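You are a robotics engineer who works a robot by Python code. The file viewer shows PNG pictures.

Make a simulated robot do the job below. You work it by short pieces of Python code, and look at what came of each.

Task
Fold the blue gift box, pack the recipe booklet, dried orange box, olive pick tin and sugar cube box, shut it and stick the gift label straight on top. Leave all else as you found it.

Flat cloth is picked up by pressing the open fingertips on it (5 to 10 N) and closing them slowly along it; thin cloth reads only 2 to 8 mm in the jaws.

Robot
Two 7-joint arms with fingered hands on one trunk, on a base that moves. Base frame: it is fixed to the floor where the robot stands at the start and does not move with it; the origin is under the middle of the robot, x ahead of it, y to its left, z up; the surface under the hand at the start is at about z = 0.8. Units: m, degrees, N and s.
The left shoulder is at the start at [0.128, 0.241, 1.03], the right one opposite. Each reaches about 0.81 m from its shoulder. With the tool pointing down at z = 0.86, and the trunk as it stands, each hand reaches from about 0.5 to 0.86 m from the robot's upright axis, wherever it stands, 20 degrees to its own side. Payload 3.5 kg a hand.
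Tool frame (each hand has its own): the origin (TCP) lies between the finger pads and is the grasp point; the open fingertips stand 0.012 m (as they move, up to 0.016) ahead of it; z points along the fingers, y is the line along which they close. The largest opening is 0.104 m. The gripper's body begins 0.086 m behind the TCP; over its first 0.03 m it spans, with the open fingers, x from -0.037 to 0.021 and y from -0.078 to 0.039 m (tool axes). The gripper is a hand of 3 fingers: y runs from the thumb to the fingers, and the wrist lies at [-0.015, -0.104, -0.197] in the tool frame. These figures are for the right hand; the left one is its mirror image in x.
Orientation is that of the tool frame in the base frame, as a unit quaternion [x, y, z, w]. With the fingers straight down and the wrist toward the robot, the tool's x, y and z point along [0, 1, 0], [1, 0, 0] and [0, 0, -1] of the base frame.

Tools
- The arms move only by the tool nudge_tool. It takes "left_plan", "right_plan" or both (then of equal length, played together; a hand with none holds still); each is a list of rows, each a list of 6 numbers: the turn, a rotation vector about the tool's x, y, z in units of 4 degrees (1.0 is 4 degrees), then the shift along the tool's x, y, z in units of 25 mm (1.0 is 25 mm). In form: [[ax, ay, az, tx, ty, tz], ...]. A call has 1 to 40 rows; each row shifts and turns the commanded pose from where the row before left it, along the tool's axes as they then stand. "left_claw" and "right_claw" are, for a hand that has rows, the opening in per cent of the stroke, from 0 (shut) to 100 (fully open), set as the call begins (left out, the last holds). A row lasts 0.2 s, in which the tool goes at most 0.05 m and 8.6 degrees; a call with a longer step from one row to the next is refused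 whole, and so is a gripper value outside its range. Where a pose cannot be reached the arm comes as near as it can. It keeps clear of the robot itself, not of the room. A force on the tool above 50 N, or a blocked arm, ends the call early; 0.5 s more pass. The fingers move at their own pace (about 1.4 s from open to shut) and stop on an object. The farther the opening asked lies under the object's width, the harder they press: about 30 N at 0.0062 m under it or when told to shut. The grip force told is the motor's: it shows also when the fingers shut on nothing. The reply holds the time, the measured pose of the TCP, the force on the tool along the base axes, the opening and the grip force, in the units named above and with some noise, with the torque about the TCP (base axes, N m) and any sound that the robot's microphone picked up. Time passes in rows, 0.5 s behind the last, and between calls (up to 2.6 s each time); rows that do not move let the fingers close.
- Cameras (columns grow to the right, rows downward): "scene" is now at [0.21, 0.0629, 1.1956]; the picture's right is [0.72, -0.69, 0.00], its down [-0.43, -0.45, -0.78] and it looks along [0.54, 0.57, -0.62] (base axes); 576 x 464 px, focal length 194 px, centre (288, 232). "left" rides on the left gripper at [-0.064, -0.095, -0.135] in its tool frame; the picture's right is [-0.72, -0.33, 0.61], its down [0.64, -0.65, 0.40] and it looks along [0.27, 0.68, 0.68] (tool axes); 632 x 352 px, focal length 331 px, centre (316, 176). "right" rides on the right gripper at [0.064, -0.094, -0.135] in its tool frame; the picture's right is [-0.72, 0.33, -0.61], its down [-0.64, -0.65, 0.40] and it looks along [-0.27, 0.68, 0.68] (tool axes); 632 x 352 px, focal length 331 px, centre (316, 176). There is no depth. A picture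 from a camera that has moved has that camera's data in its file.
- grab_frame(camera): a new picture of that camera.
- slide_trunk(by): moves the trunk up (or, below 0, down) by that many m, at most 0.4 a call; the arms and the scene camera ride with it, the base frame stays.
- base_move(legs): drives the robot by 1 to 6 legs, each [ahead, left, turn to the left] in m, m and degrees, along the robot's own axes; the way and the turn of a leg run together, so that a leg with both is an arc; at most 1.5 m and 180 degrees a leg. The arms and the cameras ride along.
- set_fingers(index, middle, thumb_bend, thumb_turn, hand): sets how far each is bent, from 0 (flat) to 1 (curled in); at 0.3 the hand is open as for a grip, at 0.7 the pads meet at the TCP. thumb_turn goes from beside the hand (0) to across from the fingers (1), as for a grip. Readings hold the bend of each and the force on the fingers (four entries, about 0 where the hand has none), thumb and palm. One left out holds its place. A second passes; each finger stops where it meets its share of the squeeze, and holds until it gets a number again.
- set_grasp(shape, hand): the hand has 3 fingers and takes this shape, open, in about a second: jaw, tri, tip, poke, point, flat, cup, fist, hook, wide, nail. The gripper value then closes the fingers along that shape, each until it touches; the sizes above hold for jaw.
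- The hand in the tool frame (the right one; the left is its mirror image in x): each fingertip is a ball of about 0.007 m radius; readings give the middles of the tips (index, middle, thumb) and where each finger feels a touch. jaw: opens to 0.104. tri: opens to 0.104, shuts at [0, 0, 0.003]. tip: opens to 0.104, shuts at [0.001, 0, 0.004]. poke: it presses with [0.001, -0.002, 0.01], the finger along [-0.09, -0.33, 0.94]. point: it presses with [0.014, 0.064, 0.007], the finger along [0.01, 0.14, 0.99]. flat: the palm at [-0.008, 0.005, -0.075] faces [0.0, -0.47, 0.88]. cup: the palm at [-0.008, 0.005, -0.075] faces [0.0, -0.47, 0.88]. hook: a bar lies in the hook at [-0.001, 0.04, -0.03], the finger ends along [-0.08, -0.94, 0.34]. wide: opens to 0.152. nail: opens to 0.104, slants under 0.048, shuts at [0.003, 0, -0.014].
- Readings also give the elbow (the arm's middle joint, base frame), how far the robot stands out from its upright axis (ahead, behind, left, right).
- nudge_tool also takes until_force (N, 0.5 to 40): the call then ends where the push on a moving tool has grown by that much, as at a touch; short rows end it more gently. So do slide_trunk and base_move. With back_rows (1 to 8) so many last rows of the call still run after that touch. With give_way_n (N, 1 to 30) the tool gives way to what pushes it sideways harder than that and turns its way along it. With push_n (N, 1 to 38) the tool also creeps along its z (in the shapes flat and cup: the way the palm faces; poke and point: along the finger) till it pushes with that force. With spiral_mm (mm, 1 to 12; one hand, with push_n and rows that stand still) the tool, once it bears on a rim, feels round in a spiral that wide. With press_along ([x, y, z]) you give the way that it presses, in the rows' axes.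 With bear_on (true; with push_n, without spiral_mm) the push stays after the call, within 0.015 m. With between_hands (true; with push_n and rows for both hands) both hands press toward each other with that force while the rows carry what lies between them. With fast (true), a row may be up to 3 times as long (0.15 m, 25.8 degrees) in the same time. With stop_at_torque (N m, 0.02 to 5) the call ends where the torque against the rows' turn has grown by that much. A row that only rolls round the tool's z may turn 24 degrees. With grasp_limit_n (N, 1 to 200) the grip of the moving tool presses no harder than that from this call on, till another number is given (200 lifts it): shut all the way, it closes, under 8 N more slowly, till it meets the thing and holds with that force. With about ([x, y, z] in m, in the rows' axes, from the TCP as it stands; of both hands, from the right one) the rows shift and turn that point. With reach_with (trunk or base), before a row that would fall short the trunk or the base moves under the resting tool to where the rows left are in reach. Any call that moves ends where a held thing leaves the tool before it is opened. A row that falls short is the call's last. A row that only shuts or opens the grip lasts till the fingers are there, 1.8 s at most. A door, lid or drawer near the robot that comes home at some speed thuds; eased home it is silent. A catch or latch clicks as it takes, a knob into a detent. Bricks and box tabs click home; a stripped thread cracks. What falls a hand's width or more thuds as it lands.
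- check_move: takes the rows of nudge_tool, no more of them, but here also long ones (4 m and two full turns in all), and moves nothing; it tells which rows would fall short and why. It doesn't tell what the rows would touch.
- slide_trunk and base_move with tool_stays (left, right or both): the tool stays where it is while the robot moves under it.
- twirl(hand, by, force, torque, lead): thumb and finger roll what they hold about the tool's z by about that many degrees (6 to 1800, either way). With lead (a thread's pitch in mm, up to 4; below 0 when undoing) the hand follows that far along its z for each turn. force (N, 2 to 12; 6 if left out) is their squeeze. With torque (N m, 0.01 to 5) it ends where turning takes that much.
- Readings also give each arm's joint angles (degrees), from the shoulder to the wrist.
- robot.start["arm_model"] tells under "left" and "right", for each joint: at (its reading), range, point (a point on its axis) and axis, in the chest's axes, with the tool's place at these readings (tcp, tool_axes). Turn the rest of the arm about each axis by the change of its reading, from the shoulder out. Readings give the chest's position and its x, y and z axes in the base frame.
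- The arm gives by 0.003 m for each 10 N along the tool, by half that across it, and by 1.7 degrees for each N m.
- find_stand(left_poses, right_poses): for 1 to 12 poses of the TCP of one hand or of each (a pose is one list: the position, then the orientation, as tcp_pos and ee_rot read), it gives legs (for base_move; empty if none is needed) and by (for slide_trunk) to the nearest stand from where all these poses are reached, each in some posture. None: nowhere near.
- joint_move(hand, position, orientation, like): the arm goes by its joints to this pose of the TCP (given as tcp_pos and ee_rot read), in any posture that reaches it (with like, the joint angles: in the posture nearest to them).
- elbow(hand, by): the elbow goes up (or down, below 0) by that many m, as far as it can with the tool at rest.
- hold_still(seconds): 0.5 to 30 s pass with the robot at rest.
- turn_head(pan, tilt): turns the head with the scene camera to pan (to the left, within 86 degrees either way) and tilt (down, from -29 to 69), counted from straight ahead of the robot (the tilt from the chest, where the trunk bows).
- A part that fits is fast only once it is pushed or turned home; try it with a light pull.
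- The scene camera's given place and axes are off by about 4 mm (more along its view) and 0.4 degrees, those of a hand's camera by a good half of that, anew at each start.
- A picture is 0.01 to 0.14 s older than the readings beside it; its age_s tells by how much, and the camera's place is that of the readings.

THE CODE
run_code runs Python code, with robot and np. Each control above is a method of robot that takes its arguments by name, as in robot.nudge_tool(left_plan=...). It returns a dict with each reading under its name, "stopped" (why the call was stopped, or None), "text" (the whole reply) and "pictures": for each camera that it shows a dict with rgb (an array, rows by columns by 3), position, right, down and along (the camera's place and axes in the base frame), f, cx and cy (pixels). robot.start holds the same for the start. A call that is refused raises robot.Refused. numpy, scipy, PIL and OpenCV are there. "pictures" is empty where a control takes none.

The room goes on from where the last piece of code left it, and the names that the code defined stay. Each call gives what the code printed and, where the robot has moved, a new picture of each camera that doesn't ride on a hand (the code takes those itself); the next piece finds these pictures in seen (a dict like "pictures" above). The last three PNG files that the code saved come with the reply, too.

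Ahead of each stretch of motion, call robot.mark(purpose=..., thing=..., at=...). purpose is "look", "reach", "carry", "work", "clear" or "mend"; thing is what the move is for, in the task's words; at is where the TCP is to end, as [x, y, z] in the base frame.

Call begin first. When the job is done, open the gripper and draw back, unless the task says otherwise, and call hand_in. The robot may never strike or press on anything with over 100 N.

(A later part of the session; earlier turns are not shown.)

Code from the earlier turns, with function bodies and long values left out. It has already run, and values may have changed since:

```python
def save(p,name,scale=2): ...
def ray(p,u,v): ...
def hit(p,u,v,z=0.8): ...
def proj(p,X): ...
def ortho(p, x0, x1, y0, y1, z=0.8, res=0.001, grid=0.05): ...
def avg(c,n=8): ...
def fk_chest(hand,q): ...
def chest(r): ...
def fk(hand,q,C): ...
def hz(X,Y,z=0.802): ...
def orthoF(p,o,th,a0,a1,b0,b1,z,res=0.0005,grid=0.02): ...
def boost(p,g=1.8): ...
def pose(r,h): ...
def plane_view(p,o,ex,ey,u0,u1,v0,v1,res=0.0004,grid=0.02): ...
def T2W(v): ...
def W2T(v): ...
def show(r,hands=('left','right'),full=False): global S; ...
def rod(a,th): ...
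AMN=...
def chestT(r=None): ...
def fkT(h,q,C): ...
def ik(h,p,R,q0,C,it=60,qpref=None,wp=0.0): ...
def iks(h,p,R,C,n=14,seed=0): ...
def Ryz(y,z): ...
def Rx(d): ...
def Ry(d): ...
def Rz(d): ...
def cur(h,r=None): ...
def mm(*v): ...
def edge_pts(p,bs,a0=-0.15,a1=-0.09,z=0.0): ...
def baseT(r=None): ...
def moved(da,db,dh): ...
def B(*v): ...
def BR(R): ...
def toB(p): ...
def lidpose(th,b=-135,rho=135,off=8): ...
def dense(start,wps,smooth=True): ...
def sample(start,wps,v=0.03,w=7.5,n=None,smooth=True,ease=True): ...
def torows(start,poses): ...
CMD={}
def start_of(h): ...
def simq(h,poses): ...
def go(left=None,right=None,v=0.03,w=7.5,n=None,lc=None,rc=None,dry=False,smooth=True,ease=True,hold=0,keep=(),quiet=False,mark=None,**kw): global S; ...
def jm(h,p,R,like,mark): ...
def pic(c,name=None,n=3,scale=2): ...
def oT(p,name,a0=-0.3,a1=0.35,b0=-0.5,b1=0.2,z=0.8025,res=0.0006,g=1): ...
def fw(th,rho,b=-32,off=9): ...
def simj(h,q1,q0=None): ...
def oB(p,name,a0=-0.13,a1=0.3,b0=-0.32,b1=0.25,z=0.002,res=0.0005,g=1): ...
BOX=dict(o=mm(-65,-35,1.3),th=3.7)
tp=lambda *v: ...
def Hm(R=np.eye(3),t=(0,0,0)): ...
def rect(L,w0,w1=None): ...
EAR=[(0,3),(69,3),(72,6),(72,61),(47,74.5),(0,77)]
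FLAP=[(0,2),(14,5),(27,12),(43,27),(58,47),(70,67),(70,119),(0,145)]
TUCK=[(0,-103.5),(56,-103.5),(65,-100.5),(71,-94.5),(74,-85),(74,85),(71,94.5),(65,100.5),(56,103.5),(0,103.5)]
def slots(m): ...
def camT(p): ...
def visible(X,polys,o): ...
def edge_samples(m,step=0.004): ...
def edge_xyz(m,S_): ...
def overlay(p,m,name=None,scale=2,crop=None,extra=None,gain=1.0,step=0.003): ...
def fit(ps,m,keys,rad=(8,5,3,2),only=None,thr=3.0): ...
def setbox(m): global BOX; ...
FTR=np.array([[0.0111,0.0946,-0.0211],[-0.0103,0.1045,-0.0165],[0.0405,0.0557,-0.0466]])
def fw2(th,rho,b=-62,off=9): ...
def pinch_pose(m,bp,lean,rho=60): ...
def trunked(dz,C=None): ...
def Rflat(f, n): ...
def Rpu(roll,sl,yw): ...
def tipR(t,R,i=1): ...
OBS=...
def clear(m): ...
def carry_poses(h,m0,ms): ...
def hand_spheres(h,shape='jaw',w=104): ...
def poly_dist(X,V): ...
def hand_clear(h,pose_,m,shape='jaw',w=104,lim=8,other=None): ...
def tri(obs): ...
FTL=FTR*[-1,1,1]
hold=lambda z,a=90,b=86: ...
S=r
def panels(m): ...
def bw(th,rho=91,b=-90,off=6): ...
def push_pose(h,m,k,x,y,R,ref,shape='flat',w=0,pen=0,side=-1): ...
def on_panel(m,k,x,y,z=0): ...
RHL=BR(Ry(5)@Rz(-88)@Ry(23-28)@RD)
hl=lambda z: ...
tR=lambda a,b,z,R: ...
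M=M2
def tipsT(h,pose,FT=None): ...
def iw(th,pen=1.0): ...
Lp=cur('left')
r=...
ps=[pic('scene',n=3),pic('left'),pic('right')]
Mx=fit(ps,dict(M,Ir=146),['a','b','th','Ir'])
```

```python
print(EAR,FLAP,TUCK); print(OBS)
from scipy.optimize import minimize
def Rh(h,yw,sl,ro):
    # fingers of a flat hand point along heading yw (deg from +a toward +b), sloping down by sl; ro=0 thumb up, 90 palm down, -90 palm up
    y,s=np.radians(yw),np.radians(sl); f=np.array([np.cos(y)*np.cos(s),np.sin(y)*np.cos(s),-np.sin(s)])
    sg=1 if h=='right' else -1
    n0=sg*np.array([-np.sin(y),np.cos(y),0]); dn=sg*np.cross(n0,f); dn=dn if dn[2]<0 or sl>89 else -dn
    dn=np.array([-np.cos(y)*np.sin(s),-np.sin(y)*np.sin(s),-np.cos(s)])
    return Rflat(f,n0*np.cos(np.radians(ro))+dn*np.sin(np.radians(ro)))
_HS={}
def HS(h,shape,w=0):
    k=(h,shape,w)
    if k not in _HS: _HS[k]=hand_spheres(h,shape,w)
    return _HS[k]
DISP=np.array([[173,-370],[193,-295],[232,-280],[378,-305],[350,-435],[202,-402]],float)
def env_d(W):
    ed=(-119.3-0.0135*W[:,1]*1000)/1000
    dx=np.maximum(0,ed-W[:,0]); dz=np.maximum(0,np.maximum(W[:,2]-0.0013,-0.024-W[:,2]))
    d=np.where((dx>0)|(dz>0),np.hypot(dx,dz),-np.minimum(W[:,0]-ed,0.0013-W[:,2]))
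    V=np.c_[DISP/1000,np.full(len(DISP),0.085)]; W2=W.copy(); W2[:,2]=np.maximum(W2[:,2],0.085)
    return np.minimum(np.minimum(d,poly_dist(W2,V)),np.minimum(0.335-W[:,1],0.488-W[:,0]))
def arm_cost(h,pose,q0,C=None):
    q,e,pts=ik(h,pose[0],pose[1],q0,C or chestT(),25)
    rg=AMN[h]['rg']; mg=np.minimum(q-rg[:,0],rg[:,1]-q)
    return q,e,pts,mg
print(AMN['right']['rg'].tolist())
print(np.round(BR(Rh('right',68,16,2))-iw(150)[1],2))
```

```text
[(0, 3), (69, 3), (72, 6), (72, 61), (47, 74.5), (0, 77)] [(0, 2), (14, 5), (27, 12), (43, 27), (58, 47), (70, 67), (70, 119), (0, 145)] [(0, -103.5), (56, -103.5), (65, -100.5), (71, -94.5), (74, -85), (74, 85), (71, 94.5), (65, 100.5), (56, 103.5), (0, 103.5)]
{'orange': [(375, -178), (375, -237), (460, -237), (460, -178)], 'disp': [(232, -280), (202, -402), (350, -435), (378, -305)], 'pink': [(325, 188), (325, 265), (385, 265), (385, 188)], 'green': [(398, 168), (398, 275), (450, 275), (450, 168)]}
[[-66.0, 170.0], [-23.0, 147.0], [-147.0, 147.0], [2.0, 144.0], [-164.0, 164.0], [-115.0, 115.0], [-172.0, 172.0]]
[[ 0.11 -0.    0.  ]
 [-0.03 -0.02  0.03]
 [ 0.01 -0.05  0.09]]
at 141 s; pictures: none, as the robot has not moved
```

```python
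import time
def fplan(h,ms,k,x0,ysg,ref=1,shape='flat',q0=None,xr=(42,62),yr=(14,60),ypref=None,mar=0.006,other=None,C=None,side=-1,wsm=1.0,iters=40,skip=(),tipname=None,soft={}):
    """ms: box models per knot; x0: start values [x,y,yaw,slope,roll] per knot"""
    N,X,r=HS(h,shape); FT=(FTR if h=='right' else FTL); rf=FT[ref] if np.isscalar(ref) else np.array(ref)
    tipm=(N==(tipname or ['indextip','middletip','thumbtip'][ref if np.isscalar(ref) else 1]))
    PL=[panels(m) for m in ms]; C=C or chestT(); q0=np.array(S[h+'_joint angles']) if q0 is None else np.array(q0,float)
    W2=None
    if other:
        N2,X2,r2=HS(other[0],other[2],other[3]); W2=other[1][0]+X2@other[1][1].T
    def pose_of(i,v):
        R=Rz(ms[i]['th'])@Rh(h,v[2],v[3],v[4]); t=(PL[i][1][k]@np.array([v[0],ysg*v[1],side*8.,1]))[:3]/1000
        return t-R@rf,R
    qs=[]
    q=q0
    for i in range(len(ms)):
        q=ik(h,*pose_of(i,x0[i]),q,C,60,wp=0.3)[0]; qs.append(q)
    rg=AMN[h]['rg']; b0=baseT()[0]
    def res_i(i,v):
        p,R=pose_of(i,v); W=p+X@R.T; out=[]
        for kk,V in PL[i][0].items():
            if kk in skip: continue
            if np.linalg.norm(V.mean(0)-W.mean(0))>0.35: out.append(0); continue
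            d=poly_dist(W,V)-r-0.001
            if kk==k: d=np.where(tipm,d+mar,d+mar*0.6)
            out.append(np.sqrt((np.maximum(0,soft.get(kk,mar)-d)**2).sum())*1000)
        out.append(np.sqrt((np.maximum(0,mar+0.002-(env_d(W)-r))**2).sum())*1000)
        if W2 is not None: out.append(np.sqrt((np.maximum(0,0.012-((np.linalg.norm(W[::2,None]-W2[None,::2],axis=2)-r2[None,::2]).min(1)-r[::2]))**2).sum())*1000)
        q,e,pts=ik(h,p,R,qs[i],C,6)
        out.append(max(0,e-0.0005)*1000); out.append(np.linalg.norm(np.maximum(0,8-np.minimum(q-rg[:,0],rg[:,1]-q)))*0.5)
        out.append(max(0,0.245-np.linalg.norm((pts[5]-b0)[:2]))*1000); out.append(max(0,np.linalg.norm(pts[5]-pts[1])-0.565)*1000)
        out+= [max(0,xr[0]-v[0]),max(0,v[0]-xr[1]),max(0,yr[0]-v[1]),max(0,v[1]-yr[1]),0.08*(v[0]-x0[i][0]),0.12*(v[1]-x0[i][1])]+list(0.02*(v[2:]-np.array(x0[i][2:])))
        return np.array(out,float),q
    n=len(ms); V_=np.array(x0,float); wv=np.array([0.15,0.12,0.12,0.12,0.12])*wsm
    def full(V_): return np.concatenate([res_i(i,V_[i])[0] for i in range(n)]+[(np.diff(V_,axis=0)*wv).ravel()])
    lam=0.02; c0=(full(V_)**2).sum()
    for it in range(iters):
        rows=[];rr=[]
        for i in range(n):
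            f0,q=res_i(i,V_[i]); qs[i]=q; J=np.zeros((len(f0),n*5))
            for j in range(5):
                v=V_[i].copy(); v[j]+=0.4; J[:,i*5+j]=(res_i(i,v)[0]-f0)/0.4
            rows.append(J); rr.append(f0)
        D=np.kron(np.diff(np.eye(n),axis=0),np.diag(wv)); J=np.vstack(rows+[D]); f=np.concatenate(rr+[D@V_.ravel()]); c0=(f**2).sum()
        for tr in range(6):
            dx=-np.linalg.solve(J.T@J+lam*np.eye(n*5),J.T@f); Vn=V_+dx.reshape(n,5); c1=(full(Vn)**2).sum()
            if c1<c0: V_=Vn; lam=max(lam/3,1e-3); break
            lam*=5
        else: break
        if c0-c1<0.01*c0 and it>5: break
    poses=[pose_of(i,V_[i]) for i in range(n)]
    print('cost',round(min(c0,c1),1))
    for i in range(n): print(np.round(V_[i]),'q',np.round(qs[i]),hand_clear(h,poses[i],ms[i],shape,0,7,other))
    return poses,V_,qs
M.update(Ir=80)
def hlf(z,a=86,b=-42): return B(a,b,z)-RHL@FTL[1],RHL
es=[0,15,35,60,90,115,140]; Ks=[74,86,84,80,74,70,66]
ms=[dict(M,EKr=e,K=k_) for e,k_ in zip(es,Ks)]
t0=time.time()
x0=[[55,y,100,58,ro] for y,ro in zip([18,18,25,25,22,20,20],[90]*7)]
PK,VK,qK=fplan('right',ms,'EKr',x0,1,other=('left',hlf(0),'flat',0),iters=15)
print(time.time()-t0)
```

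```text
cost 37.2
[ 62.  54. 101.  46.  68.] q [ 74.  47. -71.  90.  95. -83. -28.] {'indextip-EKr': 6, 'middle-EKr': 1, 'middletip-EKr': 0}
[62. 35. 96. 51. 75.] q [ 79.  51. -81. 102.  90. -77. -18.] {'index-EKr': 2, 'indextip-EKr': 2, 'middle-EKr': 2, 'middletip-EKr': 0, 'thumbtip-Ir': 6}
[62. 29. 96. 52. 79.] q [ 82.  51. -86. 107.  87. -75. -15.] {'index-EKr': 3, 'indextip-EKr': 2, 'middle-EKr': 2, 'middletip-EKr': 0, 'thumbtip-Ir': 6}
[59. 26. 97. 53. 82.] q [ 85.  48. -89. 110.  85. -74. -13.] {'index-EKr': 6, 'indextip-EKr': 3, 'middle-EKr': 2, 'middletip-EKr': 0}
[58. 23. 98. 54. 85.] q [ 87.  42. -91. 109.  84. -75. -11.] {'middle-EKr': 3, 'middletip-EKr': 0}
[57. 21. 98. 55. 86.] q [ 88.  37. -91. 105.  84. -76. -11.] {'middle-EKr': 4, 'middletip-EKr': 0}
[56. 21. 99. 55. 86.] q [ 89.  32. -92.  99.  85. -76. -13.] {'middle-EKr': 6, 'middletip-EKr': 0}
7.602818250656128
at 141 s; pictures: none, as the robot has not moved
```

```python
for yw,sl,ro in [(100,35,30),(110,45,20),(100,62,120),(80,70,110),(60,75,60),(105,30,60)]:
    x0=[[58,y,yw,sl,ro] for y in [18,18,22,24,22,20,20]]
    print('---',yw,sl,ro)
    fplan('right',ms,'EKr',x0,1,other=('left',hlf(0),'flat',0),iters=12,yr=(14,30),xr=(42,64))
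```

```text
--- 100 35 30
cost 67.7
[64. 26. 93. 36. 40.] q [ 57.  50. -57.  85. 106. -79. -13.] {'index-EKr': 2, 'indextip-EKr': 2, 'middle-EKr': 2, 'middletip-EKr': 0, 'thumbtip-Ir': 6}
[ 60.  25. 107.  13.   5.] q [  58.   32.  -60.   40.  131. -105.  -27.] {'indextip-EKr': -1, 'middletip-EKr': 0, 'thumbtip-Ir': 6}
[ 52.  30. 114.  14.  14.] q [  62.   30.  -66.   39.  128. -106.  -36.] {'indextip-EKr': 0, 'middletip-EKr': 0, 'index-Ir': 5, 'thumb-Ir': 7, 'thumbtip-Ir': 7}
[ 55.  30. 119.  22.  30.] q [ 63.  35. -64.  60. 118. -98. -37.] {'indextip-EKr': 1, 'middletip-EKr': 0, 'index-Ir': 6}
[ 57.  24. 105.  32.  31.] q [ 59.  44. -62.  87. 111. -81. -10.] {'indextip-EKr': 3, 'middletip-EKr': 0}
[ 58.  21. 101.  34.  30.] q [ 60.  42. -63.  90. 108. -77.  -0.] {'middle-EKr': 7, 'middletip-EKr': 0}
[ 58.  20. 100.  35.  30.] q [ 62.  37. -64.  85. 107. -77.   1.] {'middle-EKr': 4, 'middletip-EKr': 0}
--- 110 45 20
cost 46.4
[ 65.  29. 106.  14.  39.] q [ 62.  38. -68.  48. 129. -91. -54.] {'index-EKr': 5, 'indextip-EKr': 1, 'middle-EKr': 6, 'middletip-EKr': 0}
[ 64.  28. 107.  14.   0.] q [  61.   34.  -69.   40.  139. -104.  -24.] {'indextip-EKr': 1, 'middletip-EKr': 0}
[ 58.  28. 115.  18.   0.] q [  66.   31.  -75.   39.  137. -107.  -24.] {'indextip-EKr': 1, 'middletip-EKr': 0, 'index-Ir': 6, 'middle-Ir': 6}
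[ 56.  26. 120.  18.  10.] q [  68.   28.  -78.   41.  134. -106.  -32.] {'indextip-EKr': 2, 'middletip-EKr': 0, 'index-Ir': 6}
[ 57.  23. 115.  30.  16.] q [ 68.  37. -74.  70. 124. -89. -14.] {'indextip-EKr': 2, 'middletip-EKr': 0}
[ 58.  21. 111.  36.  19.] q [ 70.  37. -75.  77. 119. -84.  -3.] {'indextip-EKr': 7, 'middle-EKr': 5, 'middletip-EKr': 0}
[ 58.  20. 108.  39.  20.] q [ 72.  33. -75.  75. 116. -81.   1.] {'middle-EKr': 2, 'middletip-EKr': 0}
--- 100 62 120
cost 453.8
[ 62.  28.  76.  73. 149.] q [ 75.  38. -76. 111.  51. -95. -48.] {'indextip-EKr': 3, 'middle-EKr': -7, 'middletip-EKr': -7, 'index-Ir': 6, 'indextip-Ir': 5, 'thumb-Ir': 3, 'thumbtip-Ir': 3}
[ 58.  34. 105.  57. 102.] q [ 77.  48. -77. 105.  76. -79. -44.] {'index-EKr': 2, 'indextip-EKr': 0, 'middle-EKr': 0, 'middletip-EKr': 0, 'index-Ir': 4, 'thumbtip-Ir': 0}
[ 58.  31. 106.  54. 113.] q [ 80.  50. -83. 111.  74. -73. -46.] {'indextip-EKr': 3, 'middle-EKr': 0, 'middletip-EKr': 0, 'index-Ir': 2, 'thumbtip-Ir': 4}
[ 56.  30.  97.  57. 109.] q [ 84.  46. -87. 115.  72. -77. -28.] {'indextip-EKr': 5, 'middle-EKr': 1, 'middletip-EKr': 0, 'thumb-Ir': 6, 'thumbtip-Ir': 6}
[ 57.  24.  99.  61. 116.] q [ 88.  39. -91. 115.  69. -78. -29.] {'middle-EKr': 2, 'middletip-EKr': 0}
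[ 58.  21. 100.  62. 119.] q [ 90.  34. -93. 111.  69. -78. -30.] {'middle-EKr': 5, 'middletip-EKr': 0}
[ 58.  20. 100.  62. 120.] q [ 91.  29. -93. 104.  70. -77. -33.] {'middletip-EKr': 0}
--- 80 70 110
cost 199.0
[ 42.  30.  36.  38. 134.] q [  80.   41. -102.  130.   28.  -90.   38.] {'indextip-EKr': 5, 'middle-EKr': -4, 'middletip-EKr': -6, 'thumb-Ir': 5}
[56. 30. 81. 47. 81.] q [ 85.  56. -93. 112.  84. -62.  -3.] {'index-EKr': 4, 'indextip-EKr': 5, 'middle-EKr': 1, 'middletip-EKr': 0, 'thumb-Ir': 6, 'thumbtip-Ir': 6}
[60. 30. 80. 48. 87.] q [ 87.  56. -96. 118.  79. -62.   1.] {'index-EKr': 4, 'indextip-EKr': 2, 'middle-EKr': 1, 'middletip-EKr': 0, 'thumb-Ir': 6, 'thumbtip-Ir': 6}
[ 60.  26.  82.  50. 100.] q [  91.   52. -100.  123.   71.  -65.    0.] {'indextip-EKr': 4, 'middle-EKr': 2, 'middletip-EKr': 0}
[ 59.  23.  81.  58. 107.] q [  97.   39. -103.  119.   73.  -74.    3.] {'middle-EKr': 2, 'middletip-EKr': 0}
[ 59.  21.  80.  66. 109.] q [ 100.   27. -103.  109.   79.  -80.    2.] {'middle-EKr': 3, 'middletip-EKr': 0}
[ 58.  20.  80.  68. 110.] q [ 100.   21. -103.  100.   81.  -82.   -1.] {'middle-EKr': 6, 'middletip-EKr': 0}
--- 60 75 60
cost 78.5
[65. 31. 78. 75. 46.] q [ 92.  35. -94.  88. 100. -90.  29.] {'palm-Dr': 6, 'index-EKr': 1, 'indextip-EKr': 1, 'middle-EKr': -1, 'middletip-EKr': 0}
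[62. 25. 70. 71. 65.] q [ 94.  38. -98. 100.  95. -84.  31.] {'index-EKr': 1, 'indextip-EKr': 3, 'middle-EKr': 2, 'middletip-EKr': 0}
[60. 24. 62. 73. 61.] q [ 94.  38. -97. 104.  97. -82.  46.] {'index-EKr': 2, 'indextip-EKr': 4, 'middle-EKr': 2, 'middletip-EKr': 0}
[61. 25. 59. 71. 58.] q [ 94.  38. -97. 109.  96. -79.  57.] {'index-EKr': 2, 'indextip-EKr': 3, 'middle-EKr': 2, 'middletip-EKr': 0}
[63. 22. 59. 70. 59.] q [ 95.  33. -97. 109.  96. -77.  60.] {'index-EKr': 2, 'indextip-EKr': 2, 'middle-EKr': 2, 'middletip-EKr': 0}
[61. 21. 60. 72. 60.] q [ 95.  27. -97. 101.  98. -79.  57.] {'index-EKr': 4, 'indextip-EKr': 3, 'middle-EKr': 2, 'middletip-EKr': 0}
[59. 20. 60. 74. 60.] q [ 95.  20. -97.  90. 101. -82.  53.] {'middle-EKr': 3, 'middletip-EKr': 0}
--- 105 30 60
cost 16.8
[ 64.  24. 128.  30.  61.] q [  71.   27.  -63.   44.   98. -100.  -76.] {'index-EKr': 5, 'indextip-EKr': 2, 'middle-EKr': 5, 'middletip-EKr': 0, 'indextip-Ir': 7}
[ 63.  30. 142.  35.  57.] q [  81.   22.  -81.   41.  105. -102.  -80.] {'index-EKr': 6, 'indextip-EKr': 1, 'middletip-EKr': 0, 'index-Ir': 5}
[ 63.  30. 135.  37.  53.] q [  74.   31.  -70.   62.  100. -101.  -59.] {'index-EKr': 6, 'indextip-EKr': 2, 'middletip-EKr': 0, 'index-Ir': 6, 'thumbtip-Ir': 6}
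[ 60.  26. 123.  33.  56.] q [ 67.  39. -66.  77. 104. -90. -47.] {'indextip-EKr': 5, 'middletip-EKr': 0}
[ 59.  23. 114.  31.  58.] q [ 63.  42. -65.  86. 103. -81. -37.] {'middletip-EKr': 0}
[ 58.  21. 109.  30.  59.] q [ 63.  41. -66.  88. 102. -77. -32.] {'middle-EKr': 6, 'middletip-EKr': 0}
[ 58.  20. 107.  30.  60.] q [ 64.  37. -66.  84. 101. -75. -31.] {'middle-EKr': 5, 'middletip-EKr': 0}
at 141 s; pictures: none, as the robot has not moved
```

```python
def play(left=None,right=None,lc=None,rc=None,dry=False,keep=(),quiet=False,mark=None,hold=0,**kw):
    W={h:list(x) for h,x in (('left',left),('right',right)) if x is not None}; n=max(len(x) for x in W.values()); args={}
    for h in W:
        args[h+'_plan']=torows(start_of(h),W[h])+[[0.]*6]*(n-len(W[h])+hold)
        if dry: simq(h,W[h])
    ck=robot.check_move(**args)
    if dry or not ck['text'].startswith('every row'):
        print('CHECK',n,'rows:',ck['text'])
        if not dry: raise RuntimeError('out of reach')
        return
    if lc is not None: args['left_claw']=lc
    if rc is not None: args['right_claw']=rc
    if mark: robot.mark(purpose=mark[0],thing=mark[1],at=[float(x) for x in T2W(W[mark[2] if len(mark)>2 else list(W)[-1]][-1][0])])
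    r=robot.nudge_tool(**args,**kw)
    for h in W:
        if h in keep and not r['stopped']: CMD[h]=W[h][-1]
        else: CMD.pop(h,None)
    if quiet:
        global S; S=r
        if r['stopped']: print('stopped',r['stopped'])
    else: show(r,tuple(W))
    return r
def seg(start,wps,v=0.03,w=7.5,n=None,smooth=True,ease=True): return sample(start,wps,v,w,n,smooth,ease)
def off(P_,*d): return P_[0]+Rz(BOX['th'])@mm(*d),P_[1]
def tipB(h,P_,i=1): return np.round(toB(P_[0]+P_[1]@(FTR if h=='right' else FTL)[i]))
def fpose(h,t,yw,sl,ro,i=1):
    R=BR(Rh(h,yw,sl,ro)); return B(*t)-R@(FTR if h=='right' else FTL)[i],R
def sweep(h,poses,m,shape='flat',w=0,lim=6,other=None):
    for i,P_ in enumerate(poses):
        o=other(i) if callable(other) else other
        c=hand_clear(h,P_,m(i) if callable(m) else m,shape,w,lim,o)
        if c: print(h,i,np.round(toB(P_[0])),c)
M.update(a=-172.6,b=-126.4,th=3.6); setbox(M)
es=[0,15,35,60,90,115,140]; Ks=[74,88,86,80,74,70,66]
ms=[dict(M,EKr=e,K=k_) for e,k_ in zip(es,Ks)]
x0=[[60,y,102,50,75] for y in [45,35,29,26,23,21,21]]
PK,VK,qK=fplan('right',ms,'EKr',x0,1,other=('left',hlf(0),'flat',0),iters=15,xr=(42,62))
print([tipB('right',p) for p in PK])
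```

```text
cost 10.3
[ 62.  45. 110.  39.  66.] q [ 72.  44. -69.  78. 101. -84. -46.] {'index-EKr': 5, 'indextip-EKr': 4, 'middle-EKr': 1, 'middletip-EKr': 0}
[ 63.  42. 102.  45.  75.] q [ 76.  52. -78.  98.  94. -76. -31.] {'index-EKr': 3, 'indextip-EKr': 1, 'middle-EKr': 4, 'middletip-EKr': 0, 'index-Ir': 6, 'thumbtip-Ir': 6}
[ 63.  35. 101.  49.  75.] q [ 79.  51. -82. 104.  91. -75. -22.] {'index-EKr': 3, 'indextip-EKr': 2, 'middle-EKr': 4, 'middletip-EKr': 0, 'thumbtip-Ir': 6}
[ 61.  28. 101.  50.  75.] q [ 80.  49. -84. 107.  90. -75. -17.] {'indextip-EKr': 4, 'middle-EKr': 4, 'middletip-EKr': 0}
[ 61.  24. 102.  50.  75.] q [ 82.  44. -85. 106.  89. -75. -13.] {'middle-EKr': 4, 'middletip-EKr': 0}
[ 60.  22. 102.  50.  75.] q [ 83.  39. -86. 102.  89. -75. -12.] {'middle-EKr': 5, 'middletip-EKr': 0}
[ 60.  22. 102.  50.  75.] q [ 84.  34. -86.  95.  90. -75. -14.] {'middle-EKr': 5, 'middletip-EKr': 0}
[array([ 174., -179.,   42.]), array([ 147., -179.,   43.]), array([ 127., -172.,   38.]), array([ 110., -154.,   37.]), array([ 102., -124.,   41.]), array([107., -98.,  42.]), array([122., -75.,  39.])]
at 141 s; pictures: none, as the robot has not moved
```

```python
A=seg(start_of('right'),[iw(130),iw(105),iw(85),iw(65)],v=0.03,ease=False)
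Bp=seg(A[-1],[fpose('right',(85,-262,75),78,18,20),fpose('right',(160,-255,82),100,32,52),fpose('right',(194,-212,60),110,39,66),off(PK[0],8,-2,0)],v=0.03,w=8)
pr=A+Bp
l0=start_of('left'); lup=hlf(24,88,-150); 
pl=[l0]*3+seg(l0,[hl(-8),hl(10),hlf(24,88,-140),hlf(24,86,-62),hlf(12),hlf(0),hlf(-17)],v=0.022,n=len(pr)-3)
print(len(A),len(pr),len(pl))
def mi(i): return dict(M,Ir=max(80,np.interp(i,[-1,len(A)-1],[145,62])))
sweep('right',pr,mi,other=lambda i:('left',pl[i],'flat',0))
sweep('left',pl,mi)
play(left=pl,right=pr,dry=True)
print([ (np.round(env_d(p[0]+HS('right','flat')[1]@p[1].T).min()*1000)) for p in pr])
```

```text
3 18 18
right 0 [ -46. -229.   75.] {'middletip-Ir': -2}
right 1 [ -49. -252.   72.] {'indextip-Ir': 5, 'middletip-Ir': 0}
right 16 [ 189. -297.   59.] {'indextip-EKr': 5}
right 17 [ 183. -286.   52.] {'index-EKr': 2, 'indextip-EKr': -3}
left 0 [ 73. -57. -45.] {'index-base': -1, 'middle-base': 2, 'thumb-base': 4, 'thumbtip-base': -1, 'index-Sr': -8, 'indextip-Sr': -1, 'middle-Sr': -7, 'middletip-Sr': 3, 'thumbtip-Sr': 4, 'index-table': -13, 'indextip-table': -23, 'middle-table': -17, 'middletip-table': -28}
left 1 [ 73. -57. -45.] {'index-base': -1, 'middle-base': 2, 'thumb-base': 4, 'thumbtip-base': -1, 'index-Sr': -8, 'indextip-Sr': -1, 'middle-Sr': -7, 'middletip-Sr': 3, 'thumbtip-Sr': 4, 'index-table': -13, 'indextip-table': -23, 'middle-table': -17, 'middletip-table': -28}
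left 2 [ 73. -57. -45.] {'index-base': -1, 'middle-base': 2, 'thumb-base': 4, 'thumbtip-base': -1, 'index-Sr': -8, 'indextip-Sr': -1, 'middle-Sr': -7, 'middletip-Sr': 3, 'thumbtip-Sr': 4, 'index-table': -13, 'indextip-table': -23, 'middle-table': -17, 'middletip-table': -28}
left 3 [ 73. -58. -38.] {'index-base': 5, 'index-Sr': -8, 'indextip-Sr': -8, 'middle-Sr': -7, 'middletip-Sr': -4, 'index-table': -6, 'indextip-table': -15, 'middle-table': -10, 'middletip-table': -21}
left 4 [ 72. -58. -24.] {'index-Sr': 6, 'indextip-Sr': -4, 'middle-Sr': 2, 'middletip-Sr': -7, 'indextip-table': -2, 'middle-table': 4, 'middletip-table': -7}
left 5 [ 72. -57. -11.] {'middletip-Sr': 4}
left 15 [ 70.  60. -22.] {'indextip-base': -1, 'middle-base': 4, 'middletip-base': -6, 'indextip-table': 1, 'middletip-table': -4}
left 16 [ 70.  60. -35.] {'index-base': -5, 'indextip-base': -6, 'middle-base': -7, 'middletip-base': -7, 'index-table': -3, 'indextip-table': -12, 'middle-table': -7, 'middletip-table': -18}
left 17 [ 70.  60. -41.] {'index-base': -8, 'indextip-base': -5, 'middle-base': -6, 'middletip-base': -1, 'thumbtip-base': 3, 'index-table': -9, 'indextip-table': -19, 'middle-table': -13, 'middletip-table': -24}
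left model: err 0.0000 q [ 48.  23. -43.  70.  83. -85. -77.] elbow [-365.   80.  167.] wrist [-86.  61. 146.]
right model: err 0.0000 q [  56.   34.  -36.   75.   80. -102.  -47.] elbow [-108. -607.  213.] wrist [ 118. -446.  254.]
CHECK 18 rows: every row is in reach
left fingertips at the last pose, as now bent (base frame): [[0.21, 0.351, 0.793], [0.233, 0.344, 0.789], [0.176, 0.387, 0.814]]
right fingertips at the last pose, as now bent (base frame): [[0.33, 0.212, 0.86], [0.345, 0.225, 0.847], [0.319, 0.175, 0.898]]
[np.float64(56.0), np.float64(57.0), np.float64(46.0), np.float64(53.0), np.float64(65.0), np.float64(73.0), np.float64(75.0), np.float64(78.0), np.float64(81.0), np.float64(82.0), np.float64(83.0), np.float64(83.0), np.float64(82.0), np.float64(80.0), np.float64(73.0), np.float64(62.0), np.float64(48.0), np.float64(42.0)]
at 141 s; pictures: scene
```

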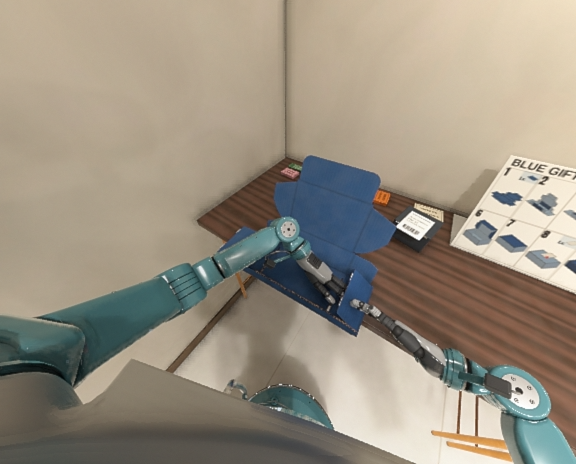

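```python
for yw,sl,ro in [(102,45,60),(105,40,45),(110,35,55)]:
    x0=[[55,y,yw,sl,ro] for y in [48,45,40]]
    Pa,Va,qa=fplan('right',ms[:3],'EKr',x0,1,ref=0,other=('left',hlf(0),'flat',0),iters=15,xr=(42,58))
    print([[tipB('right',p,i).tolist() for i in range(3)] for p in Pa])
    x0=[[52,y,yw,sl,ro] for y in [32,25,22,22]]
    Pb,Vb,qb=fplan('right',ms[3:],'EKr',x0,1,ref=1,other=('left',hlf(0),'flat',0),iters=15,xr=(42,56))
    print([[tipB('right',p,i).tolist() for i in range(3)] for p in Pb])
```

```text
cost 0.5
[ 55.  46. 110.  37.  53.] q [ 72.  36. -69.  62. 104. -89. -43.] {'index-EKr': 2, 'indextip-EKr': 0}
[ 55.  45. 110.  37.  53.] q [ 73.  42. -74.  74. 108. -84. -38.] {'index-EKr': 6, 'indextip-EKr': 0}
[ 55.  42. 110.  38.  54.] q [ 73.  44. -76.  79. 108. -81. -35.] {'index-EKr': 7, 'indextip-EKr': 0}
[[[174.0, -172.0, 43.0], [190.0, -164.0, 27.0], [163.0, -202.0, 88.0]], [[149.0, -172.0, 46.0], [165.0, -165.0, 29.0], [137.0, -202.0, 90.0]], [[132.0, -166.0, 45.0], [148.0, -159.0, 29.0], [120.0, -196.0, 90.0]]]
cost 1.0
[ 56.  29. 111.  37.  69.] q [ 64.  46. -65.  93.  97. -80. -39.] {'indextip-EKr': 2, 'middletip-EKr': 0}
[ 54.  26. 110.  37.  68.] q [ 70.  44. -72.  94.  98. -76. -33.] {'middle-EKr': 6, 'middletip-EKr': 0}
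[ 54.  24. 110.  38.  67.] q [ 73.  41. -76.  91.  99. -75. -31.] {'middle-EKr': 6, 'middletip-EKr': 0}
[ 53.  23. 110.  38.  67.] q [ 75.  36. -78.  86.  99. -74. -32.] {'middle-EKr': 5, 'middletip-EKr': 0}
[[[98.0, -163.0, 49.0], [115.0, -151.0, 37.0], [84.0, -198.0, 89.0]], [[92.0, -135.0, 53.0], [109.0, -124.0, 41.0], [77.0, -170.0, 93.0]], [[96.0, -112.0, 54.0], [113.0, -101.0, 41.0], [81.0, -146.0, 94.0]], [[109.0, -91.0, 51.0], [126.0, -81.0, 38.0], [94.0, -126.0, 91.0]]]
cost 0.2
[ 55.  46. 106.  39.  44.] q [ 72.  39. -72.  66. 108. -87. -30.] {'index-EKr': 2, 'indextip-EKr': 0}
[ 55.  45. 106.  39.  44.] q [ 72.  44. -75.  76. 110. -83. -26.] {'index-EKr': 6, 'indextip-EKr': 0}
[ 55.  42. 106.  39.  44.] q [ 71.  45. -75.  81. 109. -81. -23.] {'indextip-EKr': 0}
[[[174.0, -172.0, 43.0], [189.0, -168.0, 25.0], [163.0, -196.0, 91.0]], [[149.0, -172.0, 46.0], [164.0, -168.0, 27.0], [138.0, -197.0, 94.0]], [[132.0, -166.0, 45.0], [147.0, -163.0, 26.0], [121.0, -191.0, 93.0]]]
cost 1.1
[ 52.  29. 117.  26.  52.] q [ 62.  39. -62.  73. 109. -89. -47.] {'indextip-EKr': 2, 'middletip-EKr': 0, 'index-Ir': 6}
[ 52.  26. 115.  27.  51.] q [ 65.  40. -68.  78. 111. -84. -40.] {'middletip-EKr': 0}
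[ 52.  24. 113.  28.  51.] q [ 67.  38. -70.  78. 111. -81. -36.] {'middle-EKr': 6, 'middletip-EKr': 0}
[ 52.  23. 111.  28.  51.] q [ 68.  34. -71.  74. 110. -80. -35.] {'palm-Dr': 6, 'middle-EKr': 3, 'middletip-EKr': 0}
[[[105.0, -161.0, 53.0], [119.0, -149.0, 37.0], [102.0, -199.0, 92.0]], [[97.0, -135.0, 57.0], [111.0, -124.0, 40.0], [92.0, -172.0, 97.0]], [[100.0, -112.0, 57.0], [115.0, -102.0, 40.0], [94.0, -148.0, 98.0]], [[113.0, -91.0, 55.0], [127.0, -82.0, 38.0], [105.0, -127.0, 96.0]]]
cost 0.3
[ 55.  47. 110.  35.  54.] q [ 72.  37. -71.  62. 107. -88. -46.] {'index-EKr': 2, 'indextip-EKr': 0}
[ 55.  45. 110.  36.  54.] q [ 72.  42. -74.  73. 109. -83. -40.] {'index-EKr': 6, 'indextip-EKr': 0, 'thumb-Ir': 7, 'thumbtip-Ir': 6}
[ 55.  42. 110.  36.  54.] q [ 71.  44. -74.  78. 108. -81. -38.] {'indextip-EKr': 0}
[[[175.0, -171.0, 44.0], [190.0, -163.0, 27.0], [163.0, -203.0, 87.0]], [[149.0, -171.0, 46.0], [165.0, -164.0, 30.0], [138.0, -203.0, 90.0]], [[132.0, -166.0, 45.0], [148.0, -158.0, 29.0], [121.0, -197.0, 89.0]]]
cost 0.6
[ 53.  29. 116.  29.  59.] q [ 62.  42. -62.  80. 105. -86. -46.] {'indextip-EKr': 2, 'middletip-EKr': 0, 'thumb-Ir': 6, 'thumbtip-Ir': 6}
[ 53.  26. 115.  30.  58.] q [ 66.  41. -68.  83. 106. -81. -41.] {'middletip-EKr': 0}
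[ 53.  24. 114.  31.  58.] q [ 68.  38. -71.  81. 106. -79. -38.] {'middle-EKr': 5, 'middletip-EKr': 0}
[ 52.  23. 113.  31.  58.] q [ 70.  34. -72.  76. 106. -79. -37.] {'palm-Dr': 6, 'middle-EKr': 3, 'middletip-EKr': 0}
[[[103.0, -162.0, 51.0], [118.0, -150.0, 37.0], [96.0, -201.0, 90.0]], [[95.0, -136.0, 55.0], [110.0, -124.0, 40.0], [87.0, -173.0, 95.0]], [[99.0, -112.0, 55.0], [114.0, -102.0, 41.0], [90.0, -149.0, 96.0]], [[111.0, -92.0, 53.0], [127.0, -82.0, 38.0], [102.0, -128.0, 94.0]]]
at 141 s; pictures: none, as the robot has not moved
```

```python
x0=[[55,y,108,41,56] for y in [44,43,41]]
Pa,Va,qa=fplan('right',ms[:3],'EKr',x0,1,ref=0,other=('left',hlf(0),'flat',0),iters=15,xr=(42,58))
A=seg(start_of('right'),[iw(130),iw(105),iw(85),iw(65)],v=0.026,ease=False)
Bp=seg(A[-1],[fpose('right',(85,-262,75),78,18,20),fpose('right',(165,-255,78),100,32,45),off(Pa[0],16,-36,18),off(Pa[0],9,-2,0)],v=0.03,w=8)
pr=A+Bp
pl=[l0]*3+seg(l0,[hl(-8),hl(10),hlf(24,88,-140),hlf(24,86,-62),hlf(12),hlf(0),hlf(-18)],v=0.022,n=len(pr)-3)
sweep('right',pr,mi,other=lambda i:('left',pl[i],'flat',0))
r=play(left=pl,right=pr,keep=('left',),mark=('reach','blue gift box: right back ear','right'))
ps=[pic('scene',n=3),pic('left'),pic('right')]
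Mx=fit(ps,dict(M,Ir=80),['a','b','th','Ir','K'])
overlay(ps[0],Mx,'s.png',4,(200,130,500,420)); overlay(ps[1],Mx,'l.png',2); overlay(ps[2],Mx,'r.png',2)
```

```text
cost 0.1
[ 55.  43. 111.  37.  53.] q [ 73.  36. -72.  61. 105. -89. -45.] {'index-EKr': 2, 'indextip-EKr': 0}
[ 55.  43. 111.  38.  53.] q [ 74.  41. -76.  72. 108. -84. -40.] {'index-EKr': 6, 'indextip-EKr': 0, 'thumb-Ir': 6, 'thumbtip-Ir': 6}
[ 55.  42. 111.  38.  53.] q [ 74.  43. -77.  78. 108. -82. -36.] {'index-EKr': 7, 'indextip-EKr': 0}
right 0 [ -46. -229.   75.] {'middletip-Ir': -2}
right 1 [ -49. -252.   72.] {'indextip-Ir': 5, 'middletip-Ir': 0}
t 145.1 stopped: None
left T [-105.   -62.4  -35.4] y [ 0.1  -0.99  0.13] z [-0.07 -0.14 -0.99] F [-1.1  3.6 12. ] w 0.0 gf 0.1 ff [4.0, 7.8, 0.0, 0.0, 0.0, 0.1]
   q [47.3, 23.0, -41.1, 70.2, 84.3, -85.6, -78.4] elbowT [-366.   83.  163.] tipsT [[-104.7, -157.7, 7.8], [-82.4, -168.9, 7.0], [-135.4, -115.7, 21.9]]
right T [  32.8 -381.8   40.6] y [-0.14  0.96 -0.24] z [-0.45 -0.28 -0.85] F [ 0.2  0.1 -1.4] w 0.0 gf 0.1 ff [0.0, 0.0, 0.0, 0.1, 0.1, 0.1]
   q [63.1, 28.8, -45.1, 57.8, 85.0, -101.2, -45.9] elbowT [ -90. -570.  228.] tipsT [[20.8, -282.8, 44.1], [35.2, -274.3, 26.2], [10.4, -315.8, 86.0]]
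   * left_touch [[-0.0118, 0.0994, -0.0245], [0.0101, 0.1133, -0.0252], None]
   * left joints allow a turn about the tool's z of [100.0, -170.0]
   * right joints allow a turn about the tool's z of [180.0, -20.0]
{'a': -169.5, 'b': -117.6, 'th': 2.2, 'Ir': 73.4, 'K': 75.0} n 1313 med 0.39
at 145 s; pictures: scene, s.png, l.png, r.png
```

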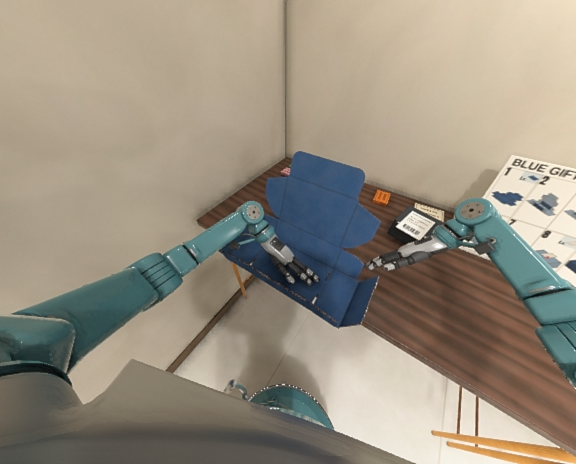

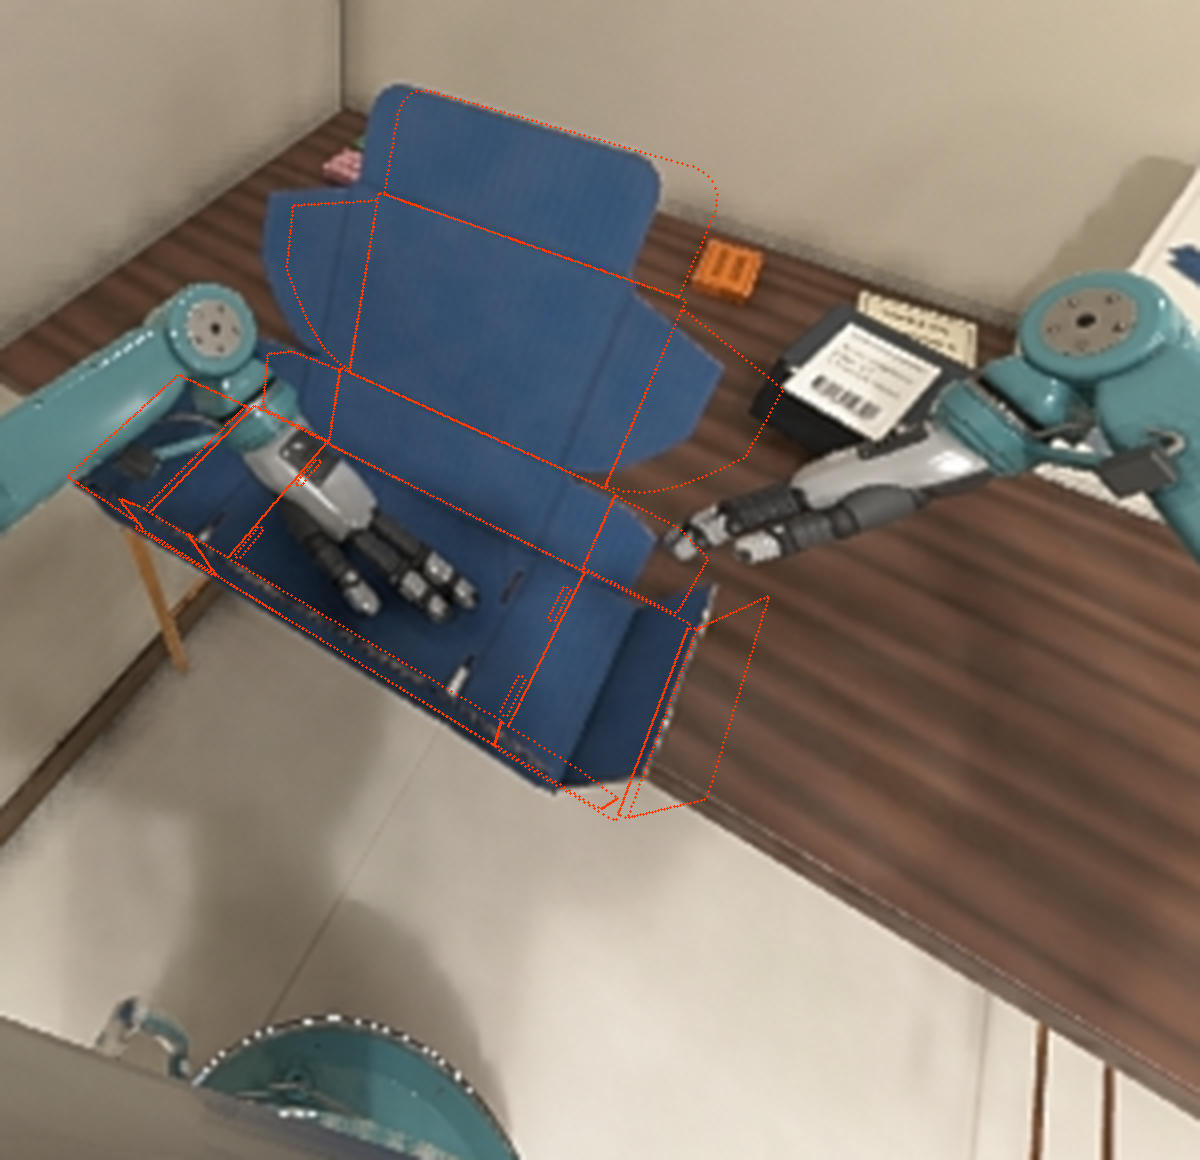

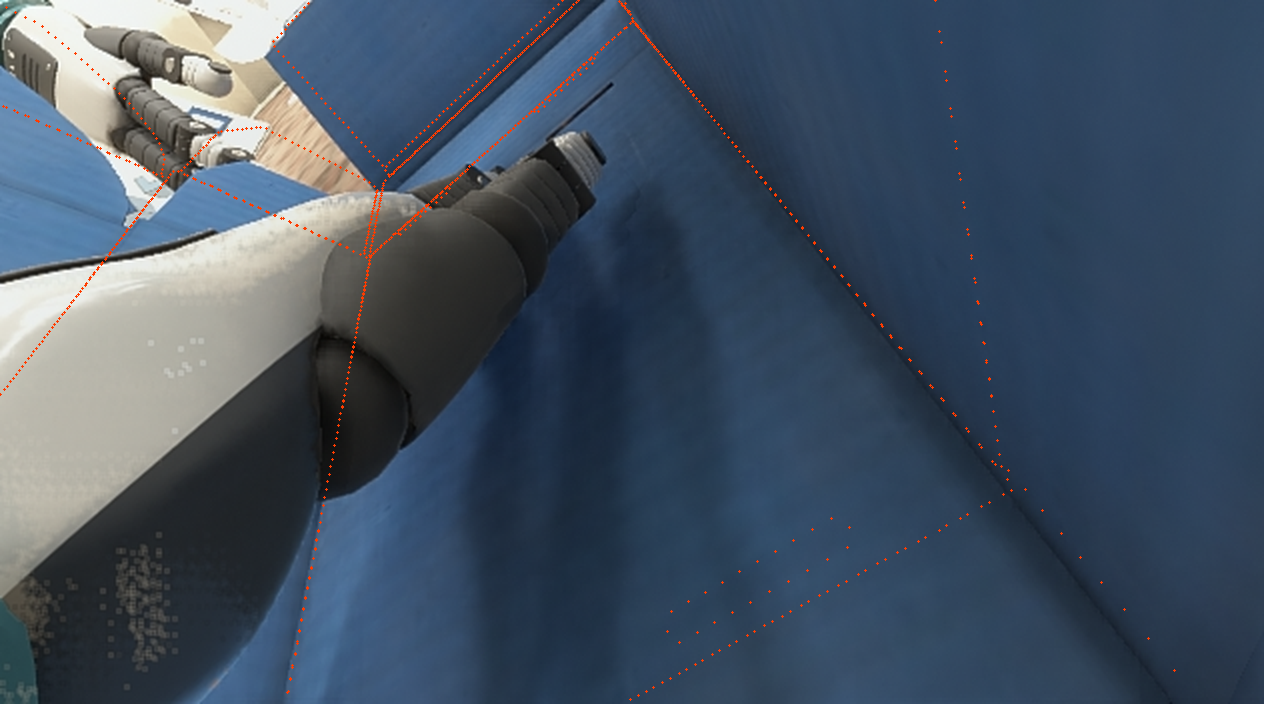

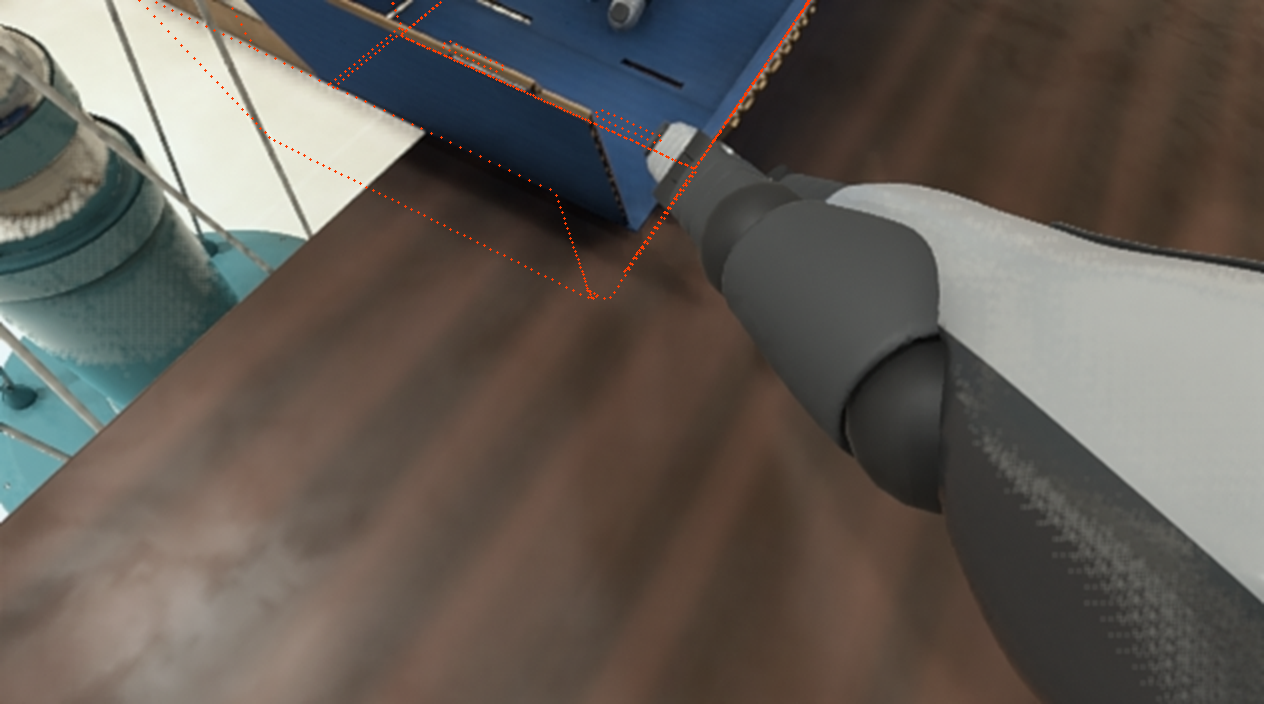

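```python
Mx=fit(ps,dict(M,a=-172,b=-87,th=3.0,Ir=80),['a','b','th','Ir','K'],rad=(12,8,5,3,2))
overlay(ps[0],Mx,'s.png',4,(200,130,500,420)); overlay(ps[1],Mx,'l.png',2); overlay(ps[2],Mx,'r.png',2)
```

```text
{'a': -170.6, 'b': -79.3, 'th': 1.5, 'Ir': 70.4, 'K': 73.0} n 1922 med 0.37
at 145 s; pictures: s.png, l.png, r.png
```

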